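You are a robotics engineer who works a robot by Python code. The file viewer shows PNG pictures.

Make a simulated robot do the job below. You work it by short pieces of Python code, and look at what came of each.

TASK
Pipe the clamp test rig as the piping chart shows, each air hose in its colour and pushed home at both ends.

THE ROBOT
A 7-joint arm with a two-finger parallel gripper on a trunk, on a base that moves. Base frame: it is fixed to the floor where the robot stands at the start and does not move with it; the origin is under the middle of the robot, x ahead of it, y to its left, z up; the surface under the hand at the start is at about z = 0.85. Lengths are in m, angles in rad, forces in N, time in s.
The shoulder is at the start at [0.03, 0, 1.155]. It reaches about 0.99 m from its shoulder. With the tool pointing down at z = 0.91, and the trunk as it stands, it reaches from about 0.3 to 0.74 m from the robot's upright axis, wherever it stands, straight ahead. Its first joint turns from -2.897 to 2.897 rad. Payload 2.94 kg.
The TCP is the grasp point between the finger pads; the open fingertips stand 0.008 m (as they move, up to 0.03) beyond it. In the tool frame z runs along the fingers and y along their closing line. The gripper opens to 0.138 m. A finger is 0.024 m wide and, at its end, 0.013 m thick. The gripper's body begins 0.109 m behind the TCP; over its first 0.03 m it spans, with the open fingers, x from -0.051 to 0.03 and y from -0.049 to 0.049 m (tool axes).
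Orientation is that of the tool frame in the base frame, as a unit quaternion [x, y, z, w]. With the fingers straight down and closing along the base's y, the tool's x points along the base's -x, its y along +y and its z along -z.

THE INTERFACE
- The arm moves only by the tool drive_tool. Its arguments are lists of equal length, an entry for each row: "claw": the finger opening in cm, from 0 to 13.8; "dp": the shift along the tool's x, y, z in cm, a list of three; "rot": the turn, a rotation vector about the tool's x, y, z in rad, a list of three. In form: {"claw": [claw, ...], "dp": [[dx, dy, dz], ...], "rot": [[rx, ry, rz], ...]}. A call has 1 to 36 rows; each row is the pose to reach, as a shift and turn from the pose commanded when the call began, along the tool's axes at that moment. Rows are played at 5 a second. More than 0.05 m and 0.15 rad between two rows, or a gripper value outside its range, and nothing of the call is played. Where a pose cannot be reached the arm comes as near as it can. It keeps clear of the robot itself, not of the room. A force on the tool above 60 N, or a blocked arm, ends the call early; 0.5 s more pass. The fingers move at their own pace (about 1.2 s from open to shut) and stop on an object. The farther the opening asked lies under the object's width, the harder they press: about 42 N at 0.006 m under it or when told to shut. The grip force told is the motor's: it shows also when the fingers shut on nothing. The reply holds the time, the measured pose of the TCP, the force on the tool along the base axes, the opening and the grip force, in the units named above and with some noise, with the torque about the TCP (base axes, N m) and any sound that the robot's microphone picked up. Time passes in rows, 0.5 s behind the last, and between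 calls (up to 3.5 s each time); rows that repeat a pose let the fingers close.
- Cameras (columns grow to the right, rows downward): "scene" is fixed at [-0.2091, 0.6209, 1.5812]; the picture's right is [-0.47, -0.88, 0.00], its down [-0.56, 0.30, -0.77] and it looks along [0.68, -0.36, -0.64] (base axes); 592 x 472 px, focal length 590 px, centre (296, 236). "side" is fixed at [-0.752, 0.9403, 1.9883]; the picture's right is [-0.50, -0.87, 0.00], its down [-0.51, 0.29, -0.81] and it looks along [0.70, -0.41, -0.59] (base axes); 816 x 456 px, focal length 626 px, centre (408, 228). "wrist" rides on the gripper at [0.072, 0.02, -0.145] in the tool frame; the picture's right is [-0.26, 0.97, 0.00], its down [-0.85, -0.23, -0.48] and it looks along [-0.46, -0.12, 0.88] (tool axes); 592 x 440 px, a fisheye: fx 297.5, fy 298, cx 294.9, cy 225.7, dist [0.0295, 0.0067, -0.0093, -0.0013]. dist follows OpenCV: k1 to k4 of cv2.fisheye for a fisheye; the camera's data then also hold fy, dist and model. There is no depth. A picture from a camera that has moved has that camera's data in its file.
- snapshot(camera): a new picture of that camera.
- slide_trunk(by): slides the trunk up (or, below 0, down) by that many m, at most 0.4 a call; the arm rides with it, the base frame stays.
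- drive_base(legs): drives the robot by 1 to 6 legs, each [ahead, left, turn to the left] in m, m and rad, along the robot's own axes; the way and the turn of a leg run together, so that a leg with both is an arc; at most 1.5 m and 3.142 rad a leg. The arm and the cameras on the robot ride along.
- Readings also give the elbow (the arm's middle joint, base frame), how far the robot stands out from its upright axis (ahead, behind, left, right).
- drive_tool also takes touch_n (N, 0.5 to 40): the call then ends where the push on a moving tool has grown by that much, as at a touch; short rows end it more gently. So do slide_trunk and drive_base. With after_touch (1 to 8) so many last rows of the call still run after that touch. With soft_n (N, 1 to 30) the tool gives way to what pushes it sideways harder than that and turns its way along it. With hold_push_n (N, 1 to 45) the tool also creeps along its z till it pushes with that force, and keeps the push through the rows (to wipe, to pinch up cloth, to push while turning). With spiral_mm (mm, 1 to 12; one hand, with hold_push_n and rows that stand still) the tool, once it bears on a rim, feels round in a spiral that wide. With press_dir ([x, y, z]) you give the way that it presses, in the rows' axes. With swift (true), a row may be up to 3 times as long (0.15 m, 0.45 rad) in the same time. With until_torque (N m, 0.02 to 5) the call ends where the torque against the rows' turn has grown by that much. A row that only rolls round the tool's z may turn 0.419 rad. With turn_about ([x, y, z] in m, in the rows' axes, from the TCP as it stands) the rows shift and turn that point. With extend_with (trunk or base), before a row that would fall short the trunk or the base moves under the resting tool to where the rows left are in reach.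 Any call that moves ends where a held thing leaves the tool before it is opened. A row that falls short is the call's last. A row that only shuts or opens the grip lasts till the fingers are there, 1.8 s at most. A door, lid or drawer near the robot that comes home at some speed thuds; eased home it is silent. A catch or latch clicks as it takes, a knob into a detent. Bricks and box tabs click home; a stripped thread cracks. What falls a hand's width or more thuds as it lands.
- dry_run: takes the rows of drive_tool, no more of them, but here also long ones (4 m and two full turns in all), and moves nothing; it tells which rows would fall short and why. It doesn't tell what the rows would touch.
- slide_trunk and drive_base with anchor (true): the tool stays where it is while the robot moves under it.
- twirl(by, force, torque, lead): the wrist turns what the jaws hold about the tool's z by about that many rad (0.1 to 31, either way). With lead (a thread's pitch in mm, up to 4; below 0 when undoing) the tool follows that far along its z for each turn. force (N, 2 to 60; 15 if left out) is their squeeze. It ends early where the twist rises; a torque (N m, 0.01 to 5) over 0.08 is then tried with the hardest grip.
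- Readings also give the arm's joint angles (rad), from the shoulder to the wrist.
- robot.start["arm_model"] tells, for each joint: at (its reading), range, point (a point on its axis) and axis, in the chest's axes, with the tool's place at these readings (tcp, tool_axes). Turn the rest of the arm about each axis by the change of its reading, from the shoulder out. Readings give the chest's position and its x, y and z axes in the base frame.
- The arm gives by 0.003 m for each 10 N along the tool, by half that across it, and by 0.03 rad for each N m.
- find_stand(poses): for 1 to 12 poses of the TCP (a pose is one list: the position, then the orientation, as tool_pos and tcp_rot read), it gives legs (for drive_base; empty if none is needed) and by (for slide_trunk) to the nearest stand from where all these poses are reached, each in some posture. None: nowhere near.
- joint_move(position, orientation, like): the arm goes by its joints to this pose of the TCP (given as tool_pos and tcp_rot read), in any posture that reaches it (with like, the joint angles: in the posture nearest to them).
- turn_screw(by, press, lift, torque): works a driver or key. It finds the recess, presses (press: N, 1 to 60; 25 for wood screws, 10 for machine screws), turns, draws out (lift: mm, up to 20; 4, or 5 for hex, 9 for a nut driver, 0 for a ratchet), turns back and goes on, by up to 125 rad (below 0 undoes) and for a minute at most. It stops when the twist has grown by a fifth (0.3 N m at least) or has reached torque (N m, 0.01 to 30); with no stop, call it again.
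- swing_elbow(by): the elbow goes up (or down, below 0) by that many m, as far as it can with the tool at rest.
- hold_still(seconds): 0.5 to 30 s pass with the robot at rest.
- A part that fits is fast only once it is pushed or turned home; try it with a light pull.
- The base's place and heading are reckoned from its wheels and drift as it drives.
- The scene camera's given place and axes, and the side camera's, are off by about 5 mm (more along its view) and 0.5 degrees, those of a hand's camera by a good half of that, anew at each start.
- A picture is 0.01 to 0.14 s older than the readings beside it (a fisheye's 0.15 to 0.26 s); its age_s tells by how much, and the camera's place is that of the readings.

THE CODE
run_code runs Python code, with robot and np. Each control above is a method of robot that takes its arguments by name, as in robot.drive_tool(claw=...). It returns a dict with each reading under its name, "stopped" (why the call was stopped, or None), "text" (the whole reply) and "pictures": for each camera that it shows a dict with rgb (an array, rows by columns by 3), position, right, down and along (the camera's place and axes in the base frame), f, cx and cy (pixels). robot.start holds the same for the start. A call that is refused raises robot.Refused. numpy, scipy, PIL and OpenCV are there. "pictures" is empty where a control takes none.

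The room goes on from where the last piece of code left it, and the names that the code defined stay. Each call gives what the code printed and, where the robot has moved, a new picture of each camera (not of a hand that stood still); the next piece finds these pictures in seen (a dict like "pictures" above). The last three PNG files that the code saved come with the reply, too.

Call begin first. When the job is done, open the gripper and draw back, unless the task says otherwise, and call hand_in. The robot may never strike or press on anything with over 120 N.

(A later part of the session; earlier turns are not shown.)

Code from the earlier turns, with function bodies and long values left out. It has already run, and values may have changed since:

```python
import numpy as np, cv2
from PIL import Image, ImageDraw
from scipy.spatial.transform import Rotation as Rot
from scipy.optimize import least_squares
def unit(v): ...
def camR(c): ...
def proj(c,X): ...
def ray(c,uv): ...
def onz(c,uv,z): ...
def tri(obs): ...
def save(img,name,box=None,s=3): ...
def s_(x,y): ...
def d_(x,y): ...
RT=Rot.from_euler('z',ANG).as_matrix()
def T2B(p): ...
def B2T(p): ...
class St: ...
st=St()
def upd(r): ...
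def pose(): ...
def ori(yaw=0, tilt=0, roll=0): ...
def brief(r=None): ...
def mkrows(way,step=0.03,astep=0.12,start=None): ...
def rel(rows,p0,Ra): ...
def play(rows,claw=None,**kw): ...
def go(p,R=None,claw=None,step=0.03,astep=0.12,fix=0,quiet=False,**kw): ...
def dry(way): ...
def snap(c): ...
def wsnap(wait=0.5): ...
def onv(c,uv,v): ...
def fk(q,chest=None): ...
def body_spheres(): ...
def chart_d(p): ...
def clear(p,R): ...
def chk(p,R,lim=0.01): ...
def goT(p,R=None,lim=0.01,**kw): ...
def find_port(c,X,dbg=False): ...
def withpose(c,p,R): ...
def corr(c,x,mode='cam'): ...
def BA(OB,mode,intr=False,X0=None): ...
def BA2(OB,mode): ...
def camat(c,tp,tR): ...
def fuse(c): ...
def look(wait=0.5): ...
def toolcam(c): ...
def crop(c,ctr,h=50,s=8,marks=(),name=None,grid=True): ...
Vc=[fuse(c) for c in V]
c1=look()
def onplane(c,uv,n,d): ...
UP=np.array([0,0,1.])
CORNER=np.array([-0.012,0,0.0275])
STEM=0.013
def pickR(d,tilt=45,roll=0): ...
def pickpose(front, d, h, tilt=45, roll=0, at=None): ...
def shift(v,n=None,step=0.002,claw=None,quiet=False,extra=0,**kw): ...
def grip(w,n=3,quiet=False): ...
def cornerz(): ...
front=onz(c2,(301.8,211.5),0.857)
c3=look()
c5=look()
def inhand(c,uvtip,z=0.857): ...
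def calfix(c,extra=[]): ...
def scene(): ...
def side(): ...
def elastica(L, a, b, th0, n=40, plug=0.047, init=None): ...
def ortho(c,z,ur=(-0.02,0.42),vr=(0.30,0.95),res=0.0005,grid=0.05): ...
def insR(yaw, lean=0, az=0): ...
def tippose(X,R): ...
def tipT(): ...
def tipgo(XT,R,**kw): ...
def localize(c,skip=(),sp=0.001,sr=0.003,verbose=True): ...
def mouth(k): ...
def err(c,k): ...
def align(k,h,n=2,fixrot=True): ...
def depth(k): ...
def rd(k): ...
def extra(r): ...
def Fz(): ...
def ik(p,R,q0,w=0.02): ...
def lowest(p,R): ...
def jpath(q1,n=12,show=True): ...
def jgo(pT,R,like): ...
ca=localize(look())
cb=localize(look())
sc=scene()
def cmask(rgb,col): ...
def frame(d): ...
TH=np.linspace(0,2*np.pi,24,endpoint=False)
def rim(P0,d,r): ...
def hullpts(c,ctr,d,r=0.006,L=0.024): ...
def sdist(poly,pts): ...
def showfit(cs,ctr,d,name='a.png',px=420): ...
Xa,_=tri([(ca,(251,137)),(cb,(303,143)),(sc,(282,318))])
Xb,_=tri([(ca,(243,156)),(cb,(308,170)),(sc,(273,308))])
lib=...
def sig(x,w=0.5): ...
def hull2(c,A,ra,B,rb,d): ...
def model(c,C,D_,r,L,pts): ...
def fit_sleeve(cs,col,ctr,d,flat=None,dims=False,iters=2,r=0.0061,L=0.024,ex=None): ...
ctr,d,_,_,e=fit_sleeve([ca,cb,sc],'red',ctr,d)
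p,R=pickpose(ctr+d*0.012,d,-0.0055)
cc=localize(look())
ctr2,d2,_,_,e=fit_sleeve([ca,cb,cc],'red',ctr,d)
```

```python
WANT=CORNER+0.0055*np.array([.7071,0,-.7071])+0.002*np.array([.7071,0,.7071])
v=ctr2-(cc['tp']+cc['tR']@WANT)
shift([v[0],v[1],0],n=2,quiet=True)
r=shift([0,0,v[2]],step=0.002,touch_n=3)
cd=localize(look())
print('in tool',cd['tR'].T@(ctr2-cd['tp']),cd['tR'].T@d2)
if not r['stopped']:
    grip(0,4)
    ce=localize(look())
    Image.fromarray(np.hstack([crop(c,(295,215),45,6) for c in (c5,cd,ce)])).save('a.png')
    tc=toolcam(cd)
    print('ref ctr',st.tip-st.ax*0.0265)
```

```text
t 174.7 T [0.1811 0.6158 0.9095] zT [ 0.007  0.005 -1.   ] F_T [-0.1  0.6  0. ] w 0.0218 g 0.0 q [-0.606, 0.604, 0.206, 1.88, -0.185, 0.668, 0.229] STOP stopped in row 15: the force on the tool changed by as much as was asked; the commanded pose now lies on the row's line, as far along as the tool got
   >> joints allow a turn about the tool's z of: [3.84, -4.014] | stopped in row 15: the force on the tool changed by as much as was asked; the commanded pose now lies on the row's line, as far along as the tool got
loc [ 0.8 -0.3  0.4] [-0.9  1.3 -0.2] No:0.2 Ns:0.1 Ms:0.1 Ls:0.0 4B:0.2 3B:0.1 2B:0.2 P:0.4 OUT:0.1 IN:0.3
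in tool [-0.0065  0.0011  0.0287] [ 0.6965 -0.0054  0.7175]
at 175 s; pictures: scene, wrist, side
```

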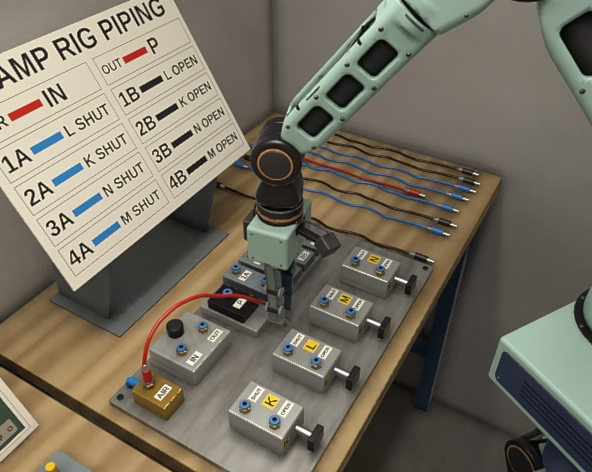

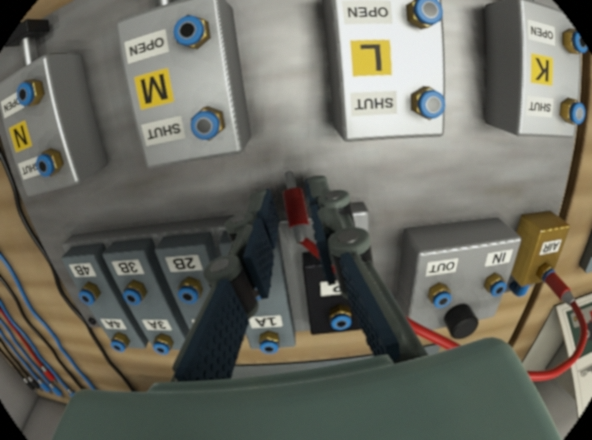

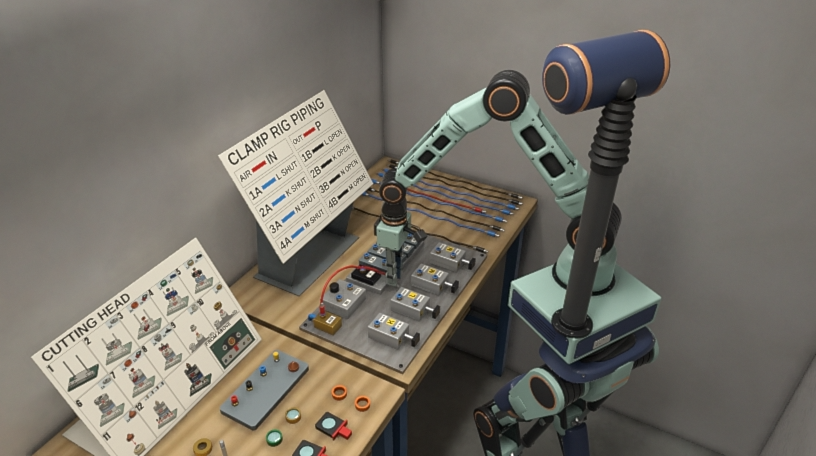

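```python
shift([0,0,0.0007],n=1,quiet=True)
grip(1.0,4)
shift(RT@[-0.012,0,0.0005],step=0.002,extra=1)
grip(2.2,4)
shift([0,0,0.004],n=2,quiet=True)
ce=localize(look()); sc=scene()
ctr3,d3,_,_,e=fit_sleeve([ce,sc],'red',ctr2+RT@[-0.012,0,0],d2,iters=3); print(B2T(ctr3),RT.T@d3,e,'tip',B2T(ctr3+d3*0.025))
print('in tool',ce['tR'].T@(ctr3-ce['tp']),ce['tR'].T@d3)
showfit([ce,sc],ctr3,d3,px=500);
```

```text
t 176.7 T [0.1832 0.6157 0.9105] zT [ 0.007  0.005 -1.   ] F_T [-0.4 -0.2 -0.2] w 0.0128 g 13.7 q [-0.606, 0.602, 0.206, 1.88, -0.183, 0.67, 0.229]  
   >> mean force: [0.07, 0.06, -0.13] | joints allow a turn about the tool's z of: [3.84, -4.014]
t 178.4 T [0.1701 0.6164 0.9101] zT [ 0.007  0.005 -1.   ] F_T [-0.3 -0.9 -1.1] w 0.0128 g 13.8 q [-0.609, 0.579, 0.208, 1.923, -0.183, 0.649, 0.237]  
   >> joints allow a turn about the tool's z of: [3.84, -4.014]
t 179.6 T [0.1701 0.6164 0.9101] zT [ 0.007  0.005 -1.   ] F_T [ 1.1 -0.2 -0.3] w 0.0222 g 0.5 q [-0.609, 0.579, 0.208, 1.923, -0.183, 0.649, 0.237]  
   >> mean force: [0.1, -0.23, 0.01] | joints allow a turn about the tool's z of: [3.84, -4.014]
loc [-0.6 -0.6 -0. ] [-0.1 -0.8 -0.6] No:0.3 Ns:0.1 Mo:0.1 Ms:0.0 Lo:0.1 Ls:0.1 4B:0.2 3B:0.3 2B:0.6 P:0.3 OUT:0.1 IN:0.3
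[0.1817 0.6195 0.871 ] [-0.8257 -0.2103 -0.5235] 0.2875267394368002 tip [0.161  0.6142 0.8579]
in tool [-0.0118  0.0014  0.0439] [ 0.8519 -0.0909  0.5157]
at 181 s; pictures: scene, wrist, side, a.png
```

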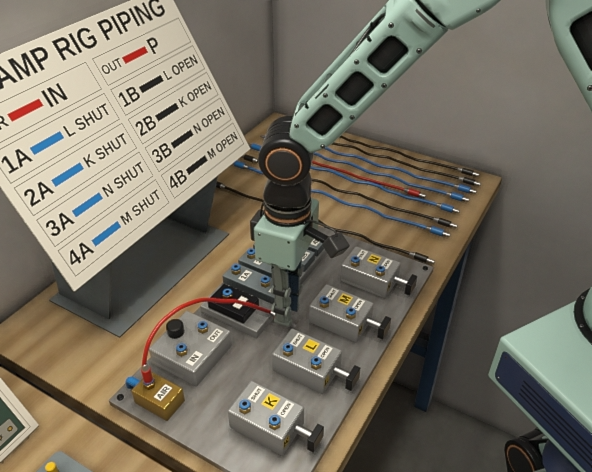

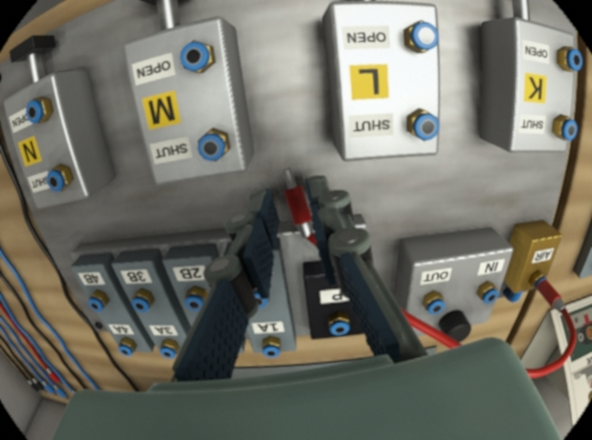

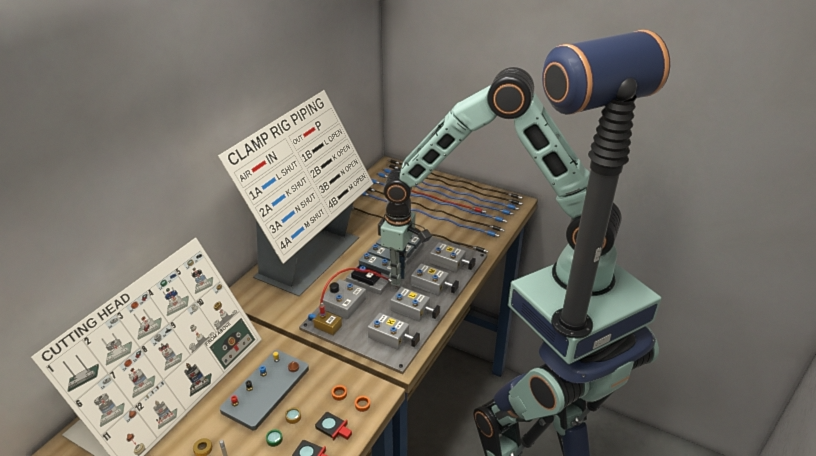

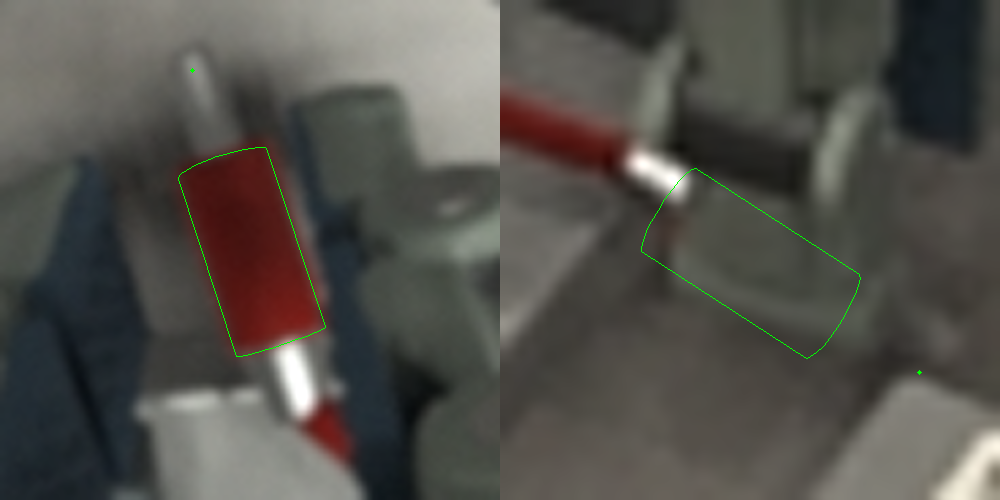

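```python
shift([0,0,0.04],step=0.01,quiet=True)
goT([0.165,0.585,0.97],ori(12,20),quiet=True); cf=localize(look(),verbose=False); sc=scene()
goT([0.19,0.63,0.96],ori(14,-18),quiet=False); cg=localize(look(),verbose=False)
ctr3,d3,_,_,e=fit_sleeve([ce,cf,cg,sc],'red',ctr3+[0,0,0.003],d3,iters=3); print(B2T(ctr3),RT.T@d3,e,'tip',B2T(ctr3+d3*0.025))
showfit([ce,cf,cg,sc],ctr3,d3,px=380);
p,R=pickpose(ctr3+d3*0.012,d3,-0.0055)
print(B2T(p),RT.T@R, B2T(p+R@CORNER))
```

```text
t 185.2 T [0.1898 0.6299 0.9594] zT [-0.302 -0.075 -0.95 ] F_T [-0.   0.4  0.9] w 0.022 g 0.0 q [-0.632, 0.756, 0.248, 1.464, -0.162, 1.262, 0.129]  
   >> joints allow a turn about the tool's z of: [3.665, -3.665]
[0.1789 0.6197 0.8761] [-0.8413 -0.2046 -0.5004] 0.11841407128860203 tip [0.1579 0.6146 0.8636]
[0.1789 0.6197 0.9021] [[-0.9387 -0.2363 -0.251 ]
 [-0.2283  0.9717 -0.0611]
 [ 0.2583  0.     -0.9661]] [0.1833 0.6208 0.8724]
at 186 s; pictures: scene, wrist, side, a.png
```

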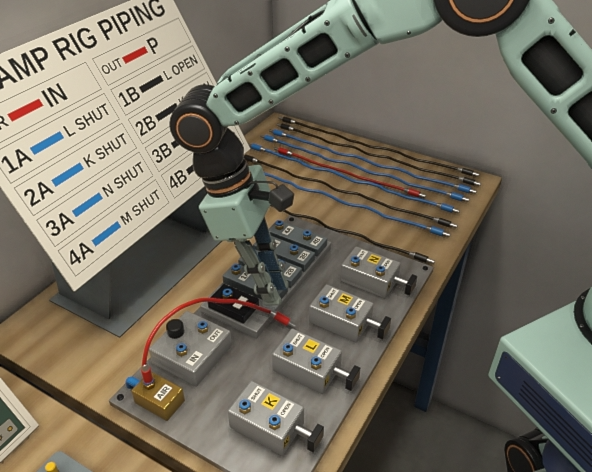

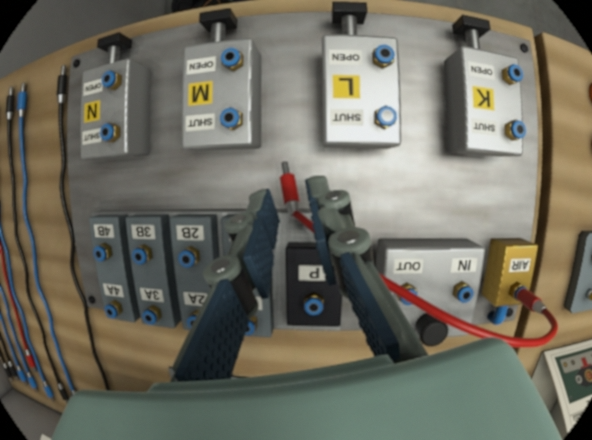

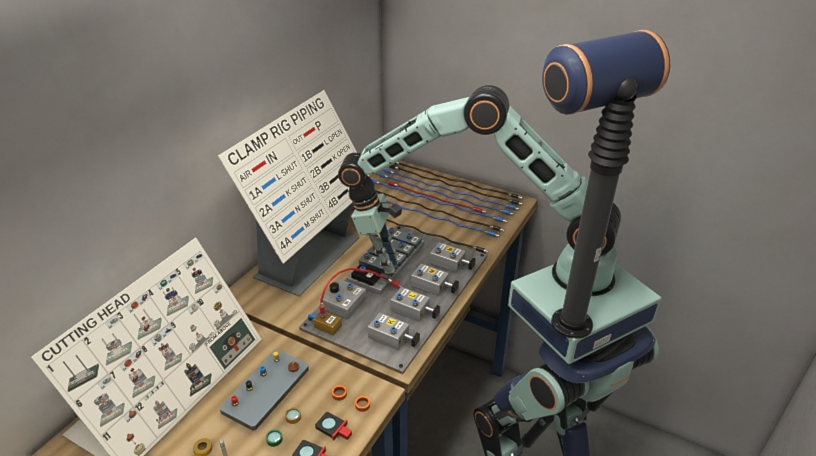

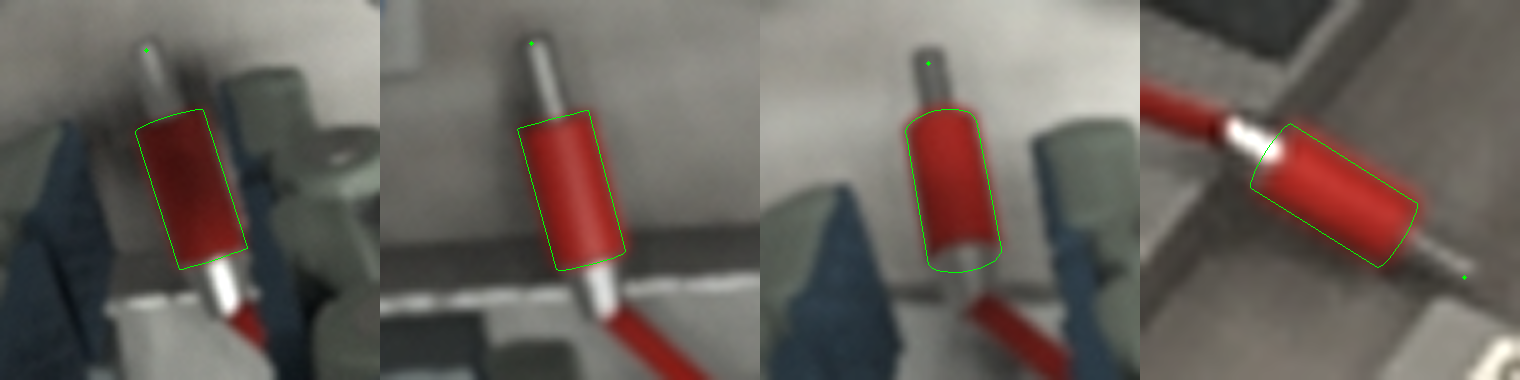

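```python
goT(B2T(p-R[:,2]*0.028),R,step=0.01,claw=2.1)
cc=localize(look(),verbose=False)
ctr3,d3,_,_,e=fit_sleeve([ce,cf,cg,cc],'red',ctr3,d3); print(B2T(ctr3),RT.T@d3,e)
v=cc['tR'].T@(ctr3-cc['tp'])-WANT; print(v)
shift(cc['tR']@[v[0],v[1],0],n=2,quiet=True)
r=shift(cc['tR'][:,2]*v[2],step=0.002,touch_n=3)
cd=localize(look())
print('in tool',cd['tR'].T@(ctr3-cd['tp']),cd['tR'].T@d3)
if not r['stopped']:
    grip(0,4)
    ch=localize(look())
    Image.fromarray(np.hstack([crop(c,(295,215),45,6) for c in (c5,cd,ch)])).save('a.png')
    print('ref ctr',st.tip-st.ax*0.0265)
```

```text
t 187.0 T [0.1862 0.6214 0.9291] zT [-0.256 -0.059 -0.965] F_T [ 0.2  0.8 -0.1] w 0.021 g 0.1 q [-0.613, 0.752, 0.243, 1.559, -0.171, 1.119, 0.122]  
   >> joints allow a turn about the tool's z of: [3.665, -3.665]
[0.179  0.6197 0.8761] [-0.8337 -0.202  -0.514 ] 0.11002040346247194
[-0.0003  0.0005  0.0289]
t 191.5 T [0.1798 0.6203 0.9019] zT [-0.256 -0.059 -0.965] F_T [-0.3  0.3 -0.3] w 0.021 g 0.1 q [-0.614, 0.785, 0.234, 1.593, -0.182, 1.051, 0.129]  
   >> joints allow a turn about the tool's z of: [3.665, -3.665]
loc [ 0.4 -0.8 -0.1] [-0.5 -1.4 -0.9] No:0.3 Ns:0.2 Mo:0.1 Ms:0.3 Lo:0.1 Ls:0.1 4B:0.1 4A:0.3 3B:0.1 2B:0.3 P:0.5
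in tool [-0.0064  0.0007  0.0253] [ 0.6944 -0.0012  0.7195]
t 193.4 T [0.1798 0.6203 0.9018] zT [-0.256 -0.059 -0.965] F_T [0.6 0.7 0.1] w 0.0131 g 41.7 q [-0.614, 0.785, 0.234, 1.595, -0.182, 1.051, 0.129]  
   >> mean force: [0.09, 0.01, -0.01] | joints allow a turn about the tool's z of: [3.665, -3.665]
loc [ 0.4 -0.8 -0. ] [-0.9 -1.8 -0.7] No:0.3 Ns:0.2 Mo:0.1 Ms:0.2 Lo:0.0 Ls:0.1 4B:0.1 3B:0.3 2B:0.4 P:0.4
ref ctr [-0.0076  0.0005  0.0243]
at 194 s; pictures: scene, wrist, side, a.png
```

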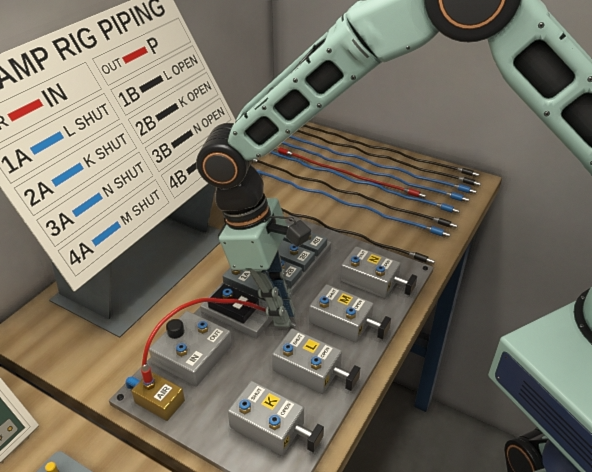

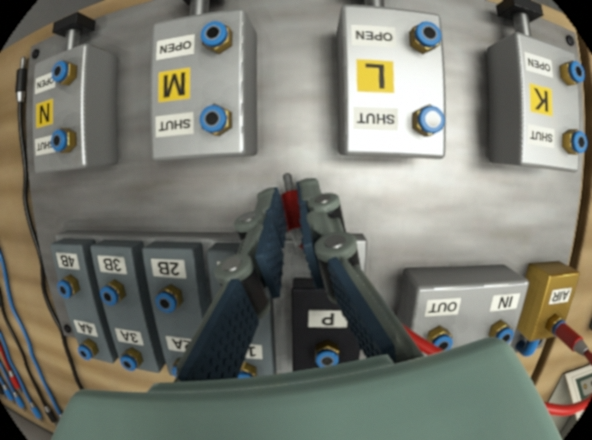

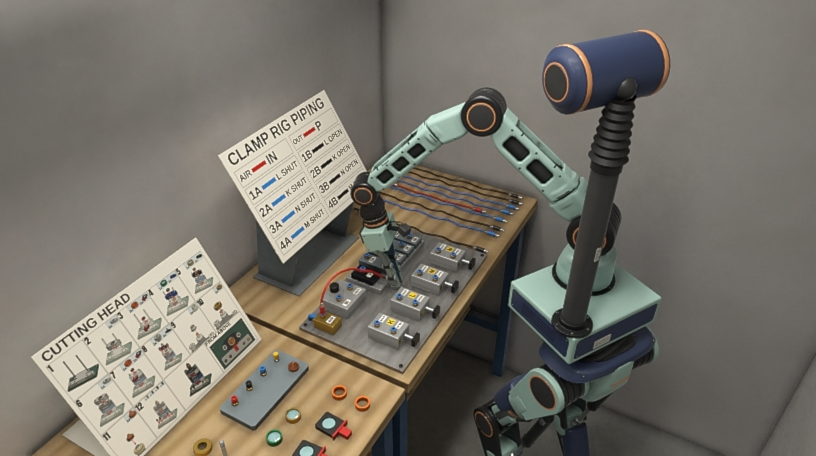

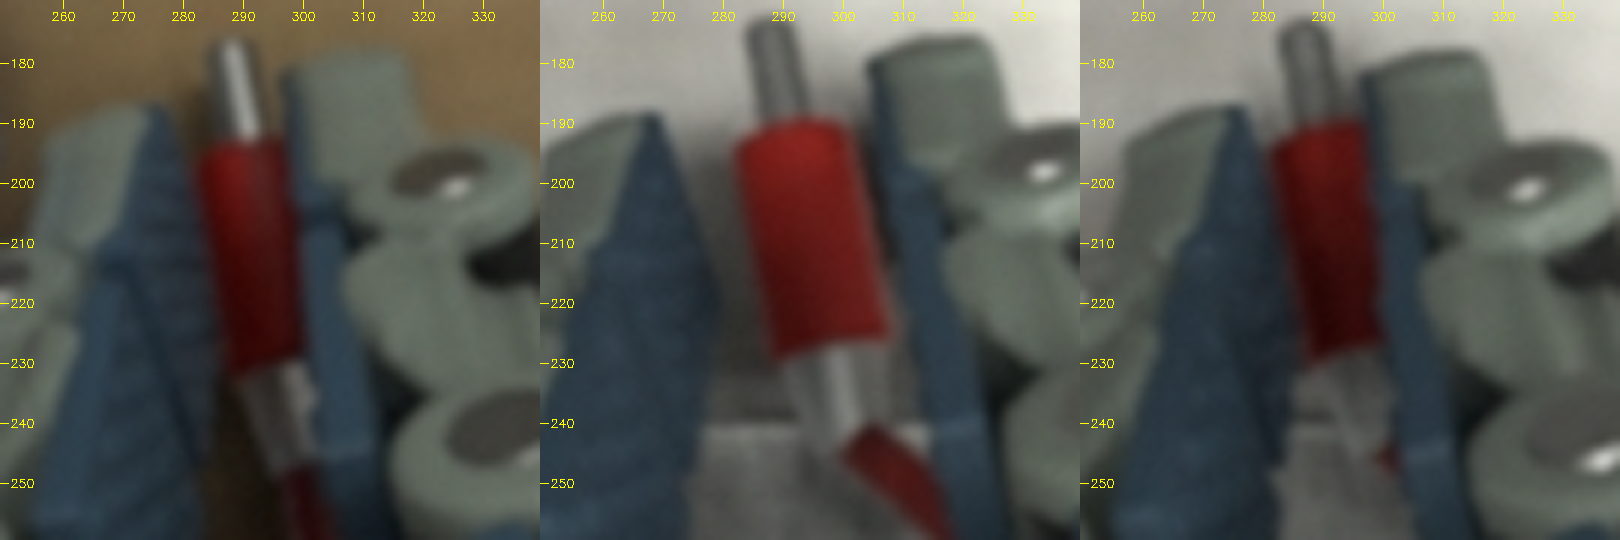

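```python
lib=r'''
def sethold(ctr_t,ax_t):
    ax=unit([ax_t[0],0,ax_t[2]]); st.ax=ax; st.ctr=np.array([ctr_t[0],0.0002,ctr_t[2]]); st.tip=st.ctr+ax*0.0265
STD=('t','tool_pos','tcp_rot','contact_force','torque','width','grasp_force','joint angles','elbow','trunk travel left (down, up)','robot x, y, heading','stands out','chest position','chest axes',"joints allow a turn about the tool's z of",'mean force')
def extra(r): return [l for l in r['text'].split('\n') if l.split(':')[0] not in STD]
def brief(r=None):
    r=r or st.r
    p=np.array(r['tool_pos']); R=Rot.from_quat(r['tcp_rot']).as_matrix()
    print('t',r['t'],'T',B2T(p).round(3),'zT',(RT.T@R[:,2]).round(2),'F',(RT.T@np.array(r['contact_force'])).round(1),'w',r['width'],'g',r['grasp_force'],'q',np.round(r['joint angles'],2),[x[:110] for x in extra(r)] or '')
def portshow(c,k,h=35,s=8):
    return crop(c,(290,180),h,s,[proj(c,mouth(k)),(proj(toolcam(c),st.tip),(255,0,255))])
'''
open('lib16.py','w').write(lib); exec(lib)
sethold(cd['tR'].T@(ctr3-cd['tp']),cd['tR'].T@d3); print(st.tip,st.ax)
shift([0,0,0.05],step=0.008,quiet=True)
tipgo([0.21,0.68,0.97],insR(35,20,15),step=0.01,astep=0.05)
I=B2T(mouth('IN'))
tipgo(I+[0,0,0.02],insR(55),step=0.01,astep=0.05)
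c=localize(look())
Image.fromarray(portshow(c,'IN',50)).save('a.png')
```

```text
[0.012  0.0002 0.0444] [0.6944 0.     0.7195]
t 199.3 T [0.205 0.67  1.014] zT [ 0.3   0.32 -0.9 ] F [-0.1 -0.1 -0.6] w 0.0131 g 41.6 q [-0.2   0.38  0.62  2.06  0.13  0.41 -0.48] 
t 201.7 T [0.246 0.749 0.972] zT [ 0.4   0.57 -0.71] F [ 0.4 -0.5  0.4] w 0.0131 g 41.8 q [-0.    0.77  0.92  2.05 -0.01  0.02 -0.89] 
loc [ 0.  -0.4  1. ] [ 2.4  0.  -1.4] Ko:0.1 Ks:0.2 P:0.1 OUT:0.2
at 202 s; pictures: scene, wrist, side, a.png
```

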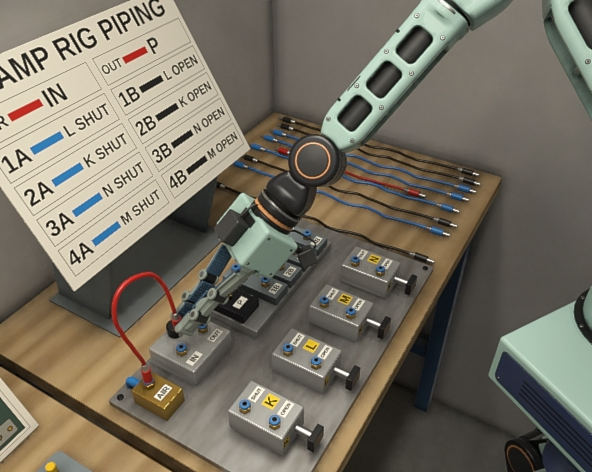

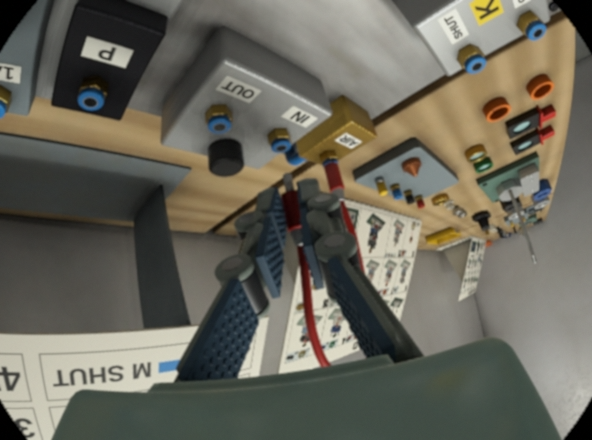

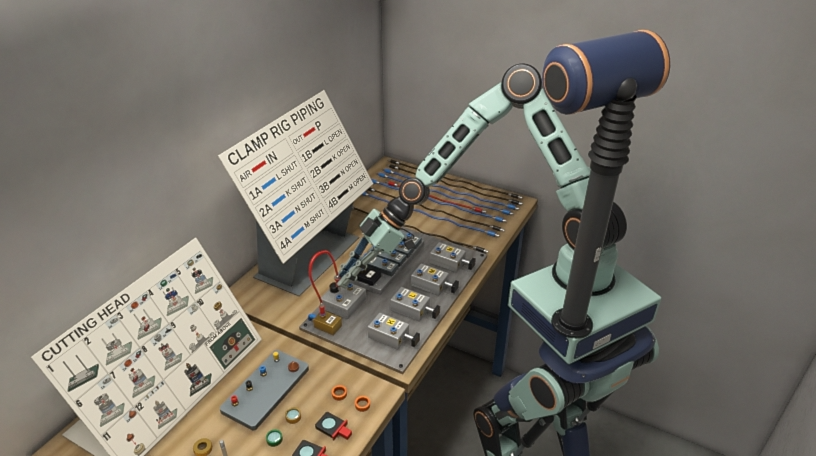

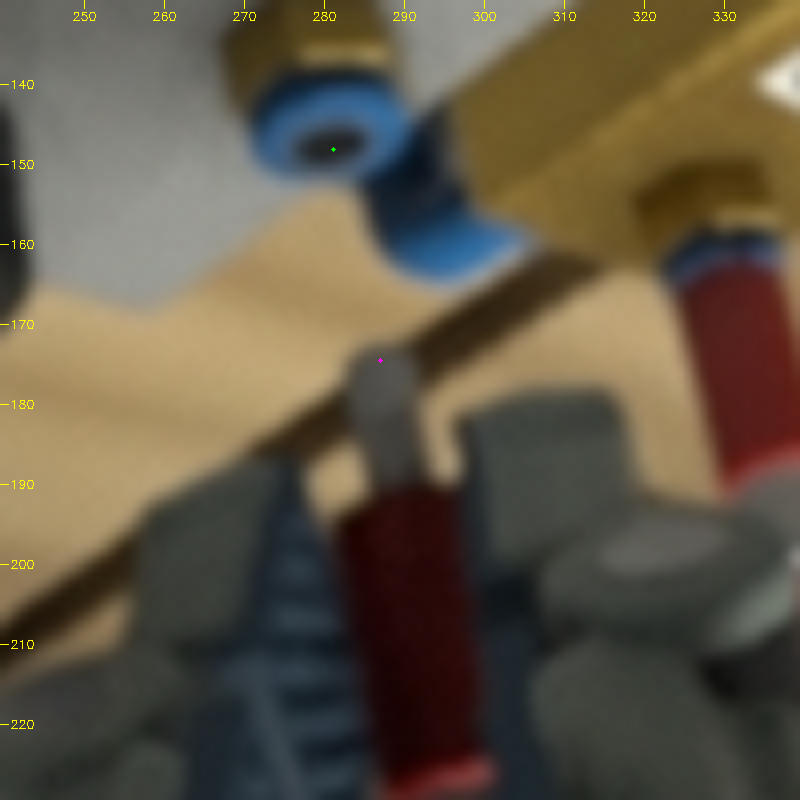

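```python
lib=r'''
st.sounds=[]
def upd(r):
    if 'tool_pos' in r: st.r=r
    for l in r['text'].split('\n'):
        if l.startswith('heard'): st.sounds.append((r.get('t'),l)); print('   SOUND',r.get('t'),l)
    return r
def meanF(r):
    for l in r['text'].split('\n'):
        if l.startswith('mean force'): return np.array(eval(l.split(':')[1]))
    return np.array(r['contact_force'])
def sense(k,log=True):
    c=look(0.6); F=meanF(st.r); e=RT.T@err(c,k)*1000
    if log: print('  d(%.1f %.1f %.1f) F(%.1f %.1f %.1f)'%(*e,*(RT.T@F)),end=';')
    return e,F
def align(k,h,n=3,off=(0,0,0)):
    for i in range(n):
        c=localize(look(),verbose=False)
        e=err(c,k)-[0,0,h]-RT@np.array(off,float); a=c['tR']@st.ax
        print('align',(RT.T@e*1000).round(1),'axis',(RT.T@a).round(3),list(c['ob']))
        rv=np.cross(a,-UP)
        if np.linalg.norm(e[:2])<0.0007 and abs(e[2])<0.002 and np.linalg.norm(rv)<0.01: break
        g=1 if (i==0 or np.linalg.norm(e)>0.002) else 0.7
        if np.linalg.norm(rv)<0.008: rv=rv*0
        R=c['tR']; m=max(2,int(np.linalg.norm(e)/0.004)+1)
        upd(robot.drive_tool(claw=[st.claw]*m,dp=[list(map(float,R.T@(-e*g)*100*j/m)) for j in range(1,m+1)],rot=[list(map(float,R.T@rv*j/m)) for j in range(1,m+1)],turn_about=list(map(float,st.tip))))
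    return c
def push(k):
    n0=len(st.sounds)
    shift([0,0,-0.007],step=0.001,touch_n=6,quiet=True)
    for i in range(30):
        e,F=sense(k); snapped=any('snap' in s for t,s in st.sounds[n0:])
        if e[2]>-4.5 and F[2]>11:
            print('\nON THE RIM'); shift([0,0,0.012],step=0.002,quiet=True); return False
        if (snapped and F[2]>21) or F[2]>30: break
        g=0.0002 if not snapped else 0.0001
        shift([np.clip(F[0],-4,4)*g,np.clip(F[1],-4,4)*g,-0.0015 if e[2]>-5 else -0.002],n=2,quiet=True)
    print('\nsnapped',snapped,'depth',e[2].round(1))
    d0=e[2]
    shift([0,0,F[2]*0.00045],step=0.002,quiet=True)
    for i in range(12):
        e,F=sense(k)
        if F[2]<-4 or e[2]>d0+3: break
        shift([np.clip(F[0],-4,4)*0.0001,np.clip(F[1],-4,4)*0.0001,0.002],n=1,quiet=True)
    ok=snapped and F[2]<-4 and e[2]<d0+2.2
    print('\npull',F[2],'depth',e[2].round(1),'OK' if ok else 'NOT HELD')
    shift([F[0]*0.0001,F[1]*0.0001,F[2]*0.0005],n=2,quiet=True)
    return ok
def release(k,back=0.05,w=2.2):
    grip(w,quiet=True); st.used.add(k)
    shift(-pose()[1][:,2]*back,step=0.006)
    return look()
'''
open('lib17.py','w').write(lib); exec(lib)
c=align('IN',0.005)
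im1=portshow(c,'IN')
ok=push('IN')
im2=portshow(st.c,'IN')
if ok:
    c=release('IN'); im3=crop(c,proj(c,mouth('IN')),35,8); Image.fromarray(np.hstack([im1,im2,im3])).save('a.png')
else: Image.fromarray(np.hstack([im1,im2])).save('a.png')
```

```text
align [-0.7 -0.5 16.6] axis [ 0.002  0.002 -1.   ] ['Ko', 'Ks', 'P', 'OUT']
align [ 0.2  0.  -0.5] axis [ 0.002  0.001 -1.   ] ['Ko', 'P']
  d(1.0 0.3 -1.6) F(-0.1 0.1 1.9);  d(0.4 1.4 -2.8) F(-0.3 0.4 4.6);  d(1.6 2.1 -4.1) F(2.1 2.1 5.2);  d(1.6 2.3 -4.9) F(0.6 2.4 3.5);  d(1.3 2.0 -7.0) F(1.4 0.9 4.9);  d(2.8 1.4 -8.7) F(1.1 1.3 3.8);  d(1.2 2.5 -10.0) F(-0.6 -0.0 7.7);  d(1.5 2.3 -9.5) F(-0.7 0.3 9.6);  d(1.8 1.8 -10.4) F(-1.1 -0.4 12.6);  d(1.7 2.4 -11.0) F(-1.6 -0.6 15.6);   SOUND 218.4 heard: snap
  d(1.1 2.1 -14.2) F(-1.8 -0.4 12.8);  d(1.1 2.6 -15.5) F(-1.8 -0.6 14.6);  d(1.5 2.2 -14.9) F(-2.5 -0.2 18.2);  d(1.9 2.4 -14.9) F(-0.6 -0.7 21.9);
snapped True depth -14.9
  d(0.7 2.1 -15.6) F(1.6 -1.0 2.6);  d(0.7 2.2 -15.9) F(2.3 -1.3 -0.0);  d(1.5 1.7 -15.5) F(0.7 -0.7 -5.0);
pull -5.04 depth -15.5 OK
t 230.0 T [0.228 0.722 0.971] zT [ 0.4   0.57 -0.72] F [ 0.2 -0.2  0. ] w 0.0217 g 0.1 q [ 0.11  0.76  0.97  2.13 -0.06  0.02 -0.9 ]
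at 231 s; pictures: scene, wrist, side, a.png
```

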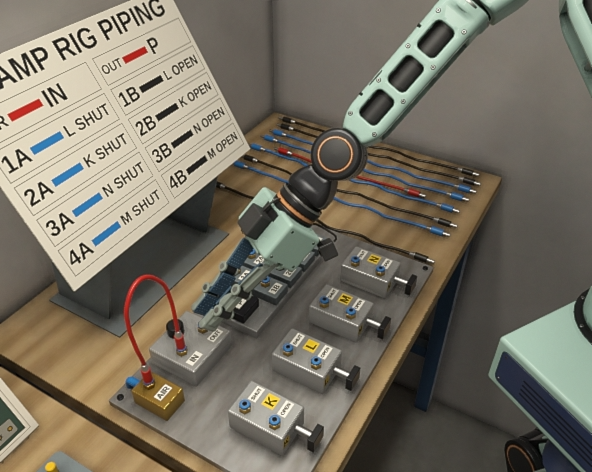

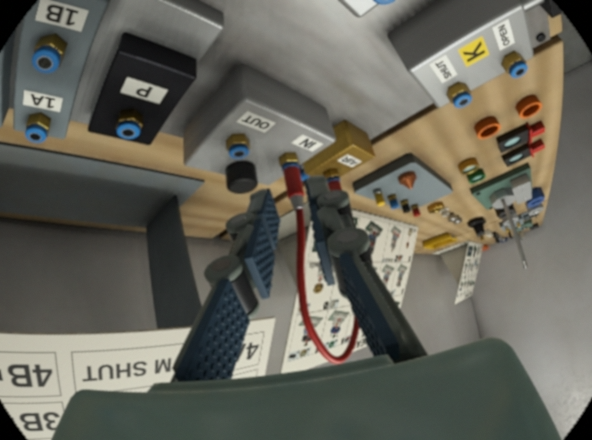

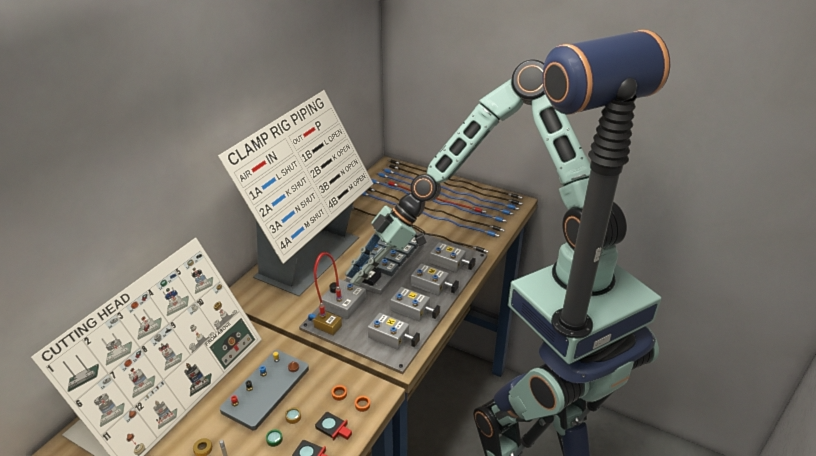

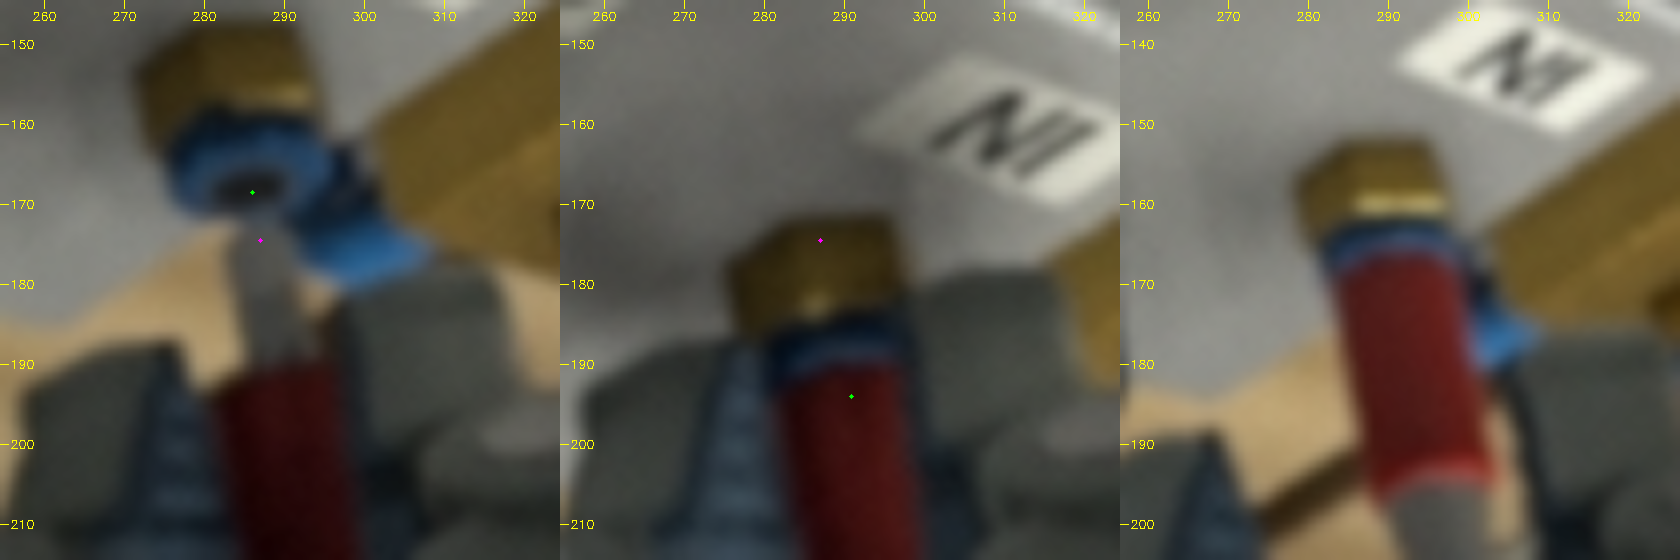

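```python
goT([0.18,0.62,1.04],ori(55,25),quiet=True)
goT([0.14,0.35,1.02],ori(10,-10),quiet=True)
goT([0.14,0.165,0.93],ori(0,-45),claw=2.0)
c=look()
Image.fromarray(ortho(c,0.857,ur=(-0.01,0.25),vr=(0.0,0.40),res=0.0003,grid=0.02)).save('a.png')
```

```text
t 236.5 T [0.142 0.165 0.93 ] zT [-0.7   0.   -0.71] F [ 0.1 -0.3 -1.3] w 0.0199 g 0.2 q [ 0.01  1.38  0.2   0.49 -0.55  1.98 -0.48]
at 237 s; pictures: scene, wrist, side, a.png
```

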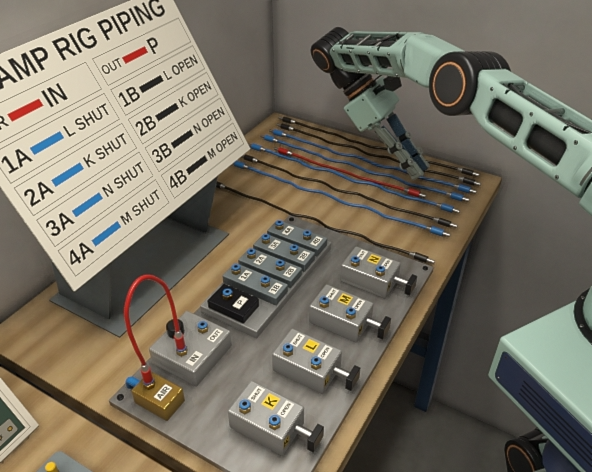

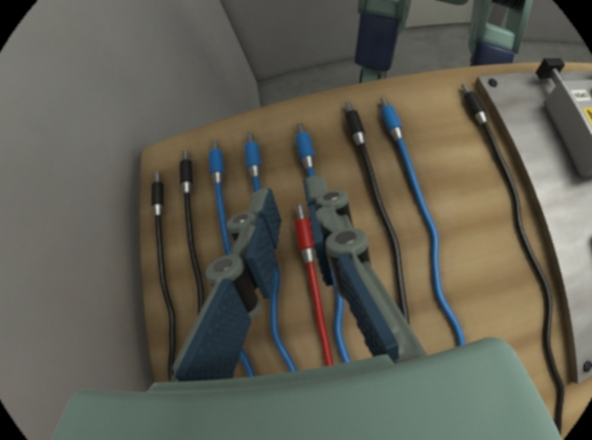

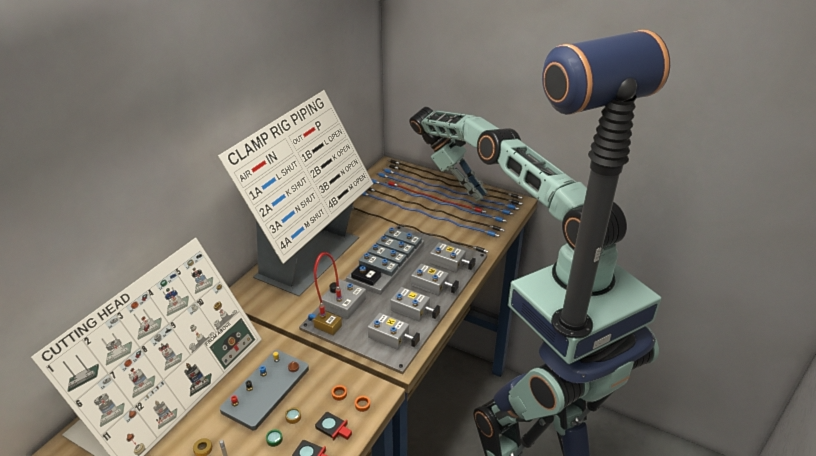

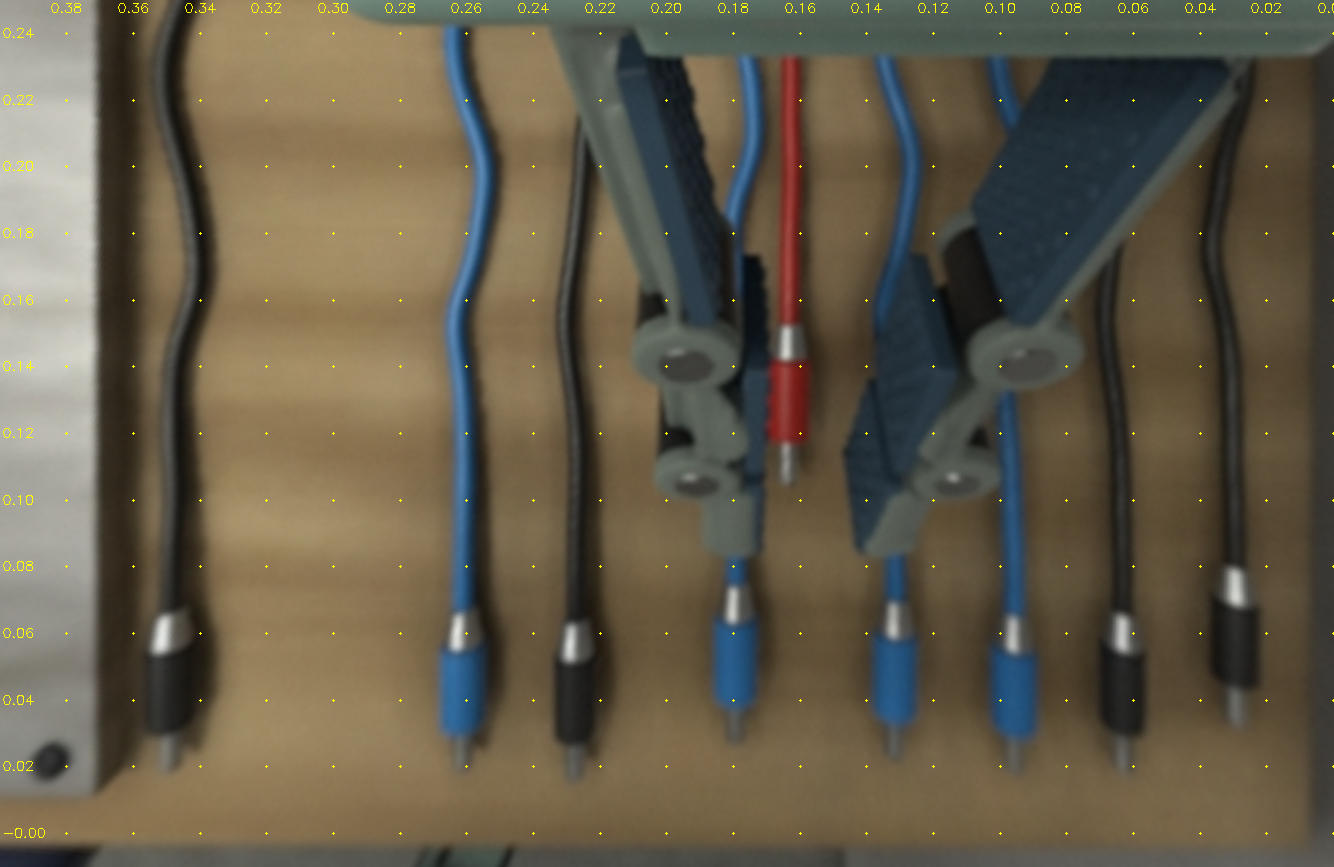

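```python
R=ori(0,-40)
def cpos(cT,R): return B2T(T2B(cT)-R@CORNER)
goT(cpos([0.088,0.157,0.875],R),R,claw=0.2,step=0.01)
r=shift([0,0,-0.026],step=0.0015,touch_n=3,quiet=True); print(r['stopped'] is not None,cornerz())
shift([0,0,0.0008],n=1,quiet=True)
shift(RT@[0,0.028,0],step=0.003,touch_n=6)
shift([0,0,0.03],step=0.006,quiet=True)
goT([0.14,0.20,0.92],ori(0,-40),claw=2.0)
c=look()
Image.fromarray(ortho(c,0.857,ur=(-0.01,0.25),vr=(0.06,0.30),res=0.0003,grid=0.02)).save('a.png')
```

```text
t 238.5 T [0.094 0.158 0.904] zT [-0.64 -0.   -0.76] F [ 0.1 -1.  -0.2] w 0.0 g 33.2 q [ 0.13  1.15  0.22  1.01 -0.53  1.65 -0.38] 
False 0.8487360895788115
t 245.0 T [0.094 0.186 0.879] zT [-0.64 -0.   -0.76] F [ 0.4 -0.  -0.1] w 0.0 g 33.5 q [ 0.1   1.16  0.22  1.09 -0.51  1.58 -0.32] 
t 247.3 T [0.138 0.202 0.922] zT [-0.64 -0.   -0.76] F [-0.5 -0.1  0. ] w 0.02 g 0.2 q [ 0.04  1.19  0.26  0.88 -0.51  1.76 -0.33]
at 248 s; pictures: scene, wrist, side, a.png
```

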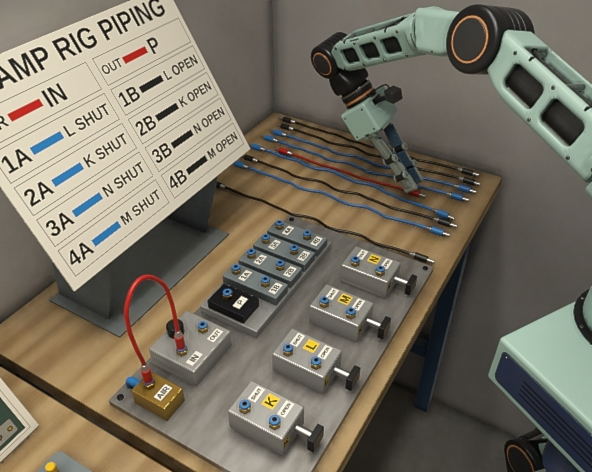

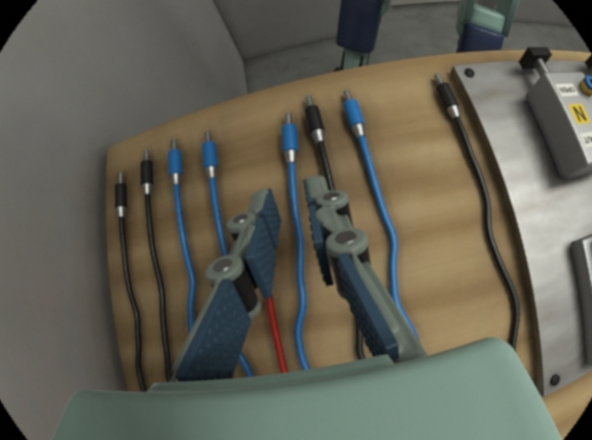

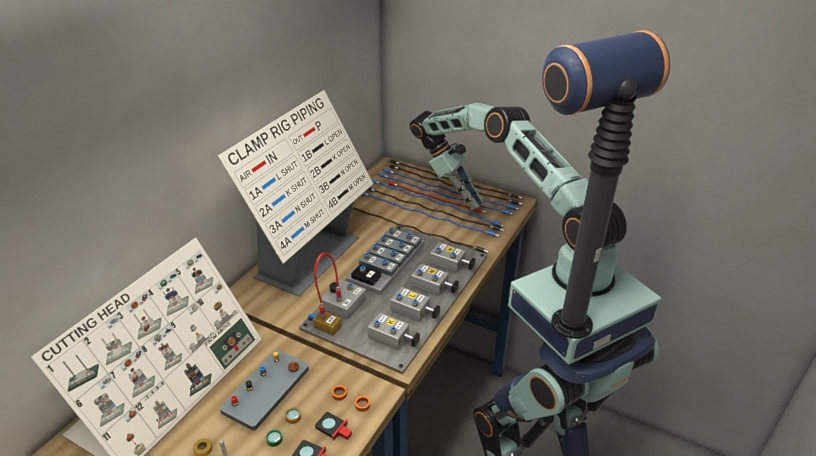

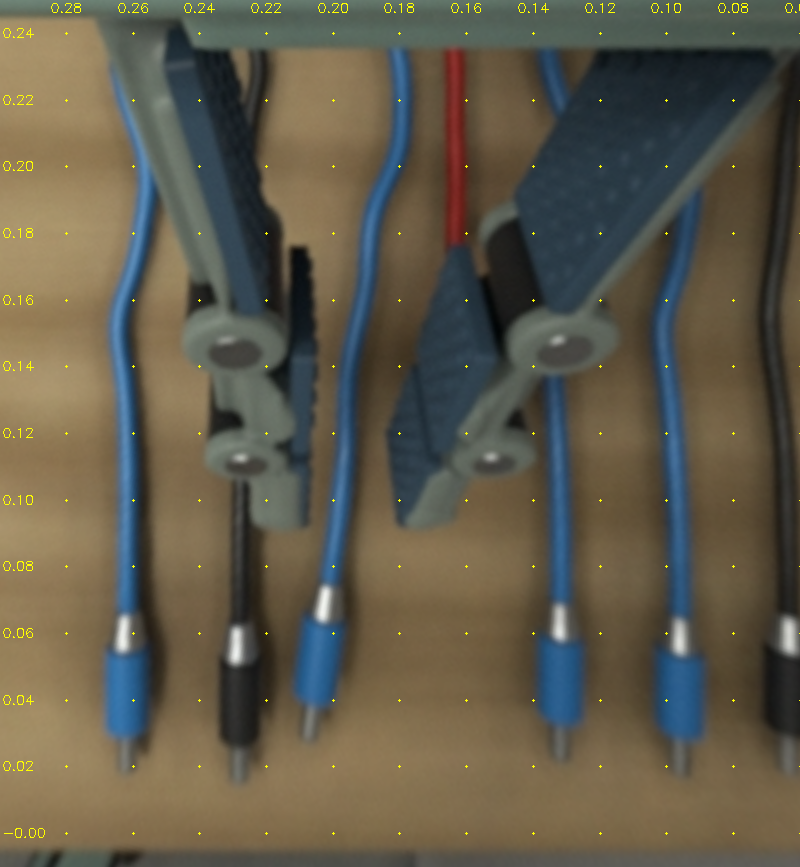

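```python
lib=r'''
WANT=CORNER+0.0055*np.array([.7071,0,-.7071])+0.002*np.array([.7071,0,.7071])
def cpos(cT,R): return B2T(T2B(cT)-R@CORNER)
def dirB(az): return RT@np.array([np.cos(np.radians(az)),np.sin(np.radians(az)),0])
def azT(d):
    t=RT.T@d; return np.degrees(np.arctan2(t[1],t[0]))
def relmove(c,p,R,step=0.004,**kw):
    rows=mkrows([(p,R)],step,0.05,start=(c['tp'],c['tR'])); dp,rot=rel(rows,c['tp'],c['tR'])
    return upd(robot.drive_tool(claw=[st.claw]*len(dp),dp=dp,rot=rot,**kw))
def hover_flat(col,ctr,d,zs=0.857,tilt=45,lim=0.01):
    p,R=pickpose(ctr+d*0.012,d,0.018,tilt)
    goT(B2T(p),R,claw=2.6,step=0.015,astep=0.08,lim=lim,quiet=True)
    for i in range(2):
        c=look(); ctr,d,_,_,e=fit_sleeve([c],col,ctr,d,flat=zs,iters=3)
        p,R=pickpose(ctr+d*0.012,d,0.014,tilt)
        print('fit',B2T(ctr),'az %.1f'%azT(d),'rms %.2f'%e,'move',(RT.T@(p-c['tp'])*1000).round(1))
        im=showfit([c],ctr,d,None,px=400)
        relmove(c,p,R)
        if np.linalg.norm((p-c['tp'])[:2])<0.002: break
    st.h=(col,ctr,d,zs); st.im=im
    return ctr,d
def take_flat(w=2.0):
    col,ctr,d,zs=st.h
    grip(w,2,quiet=True)
    r=shift([0,0,-0.026],step=0.0015,touch_n=3,quiet=True)
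    c=look(); cz=(c['tp']+c['tR']@CORNER)[2]
    print('touch',r['stopped'] is not None,'corner over surface %.1f mm'%((cz-zs+0.006)*1000))
    if not r['stopped'] or abs(cz-zs+0.006)>0.003:
        Image.fromarray(crop(c,(295,215),60,8)).save('a.png'); return False
    ctr,d,_,_,e=fit_sleeve([c],col,ctr,d,flat=cz+0.0062,iters=3)
    ct=c['tR'].T@(ctr-c['tp']); dt=c['tR'].T@d; print('in tool',ct,dt,'rms %.2f'%e)
    im=showfit([c],ctr,d,None,px=400)
    if abs(ct[1])>0.001: shift(c['tR'][:,1]*ct[1],n=1,quiet=True)
    grip(0,4); sethold(ct,dt)
    st.cg=look(); tc=toolcam(st.cg)
    Image.fromarray(np.hstack([st.im,im,holdshow(st.cg)])).save('a.png')
    return 0.011<st.r['width']<0.015
def holdshow(c,px=400):
    tc=toolcam(c)
    return crop(c,(292,210),40,px/80,[proj(tc,st.tip),proj(tc,st.ctr+st.ax*0.012),proj(tc,st.ctr-st.ax*0.012)])
'''
open('lib18.py','w').write(lib); exec(lib)
hover_flat('red',T2B([0.130,0.163,0.857]),dirB(180))
ok=take_flat(); print(ok)
```

```text
fit [0.1317 0.1636 0.857 ] az 178.9 rms 0.10 move [ 0.4  2.  -2.8]
fit [0.1308 0.1637 0.857 ] az 179.6 rms 0.11 move [ 0.2 -0.4 -0.5]
touch True corner over surface 0.4 mm
in tool [-0.0063  0.0002  0.0245] [ 0.7068 -0.0118  0.7073] rms 0.21
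t 257.9 T [0.144 0.163 0.878] zT [-0.71  0.01 -0.7 ] F [-0.6 -0.4  0.1] w 0.013 g 41.7 q [-0.08  1.53 -0.33  0.28 -0.09  2.02 -0.6 ] 
True
at 258 s; pictures: scene, wrist, side, a.png
```

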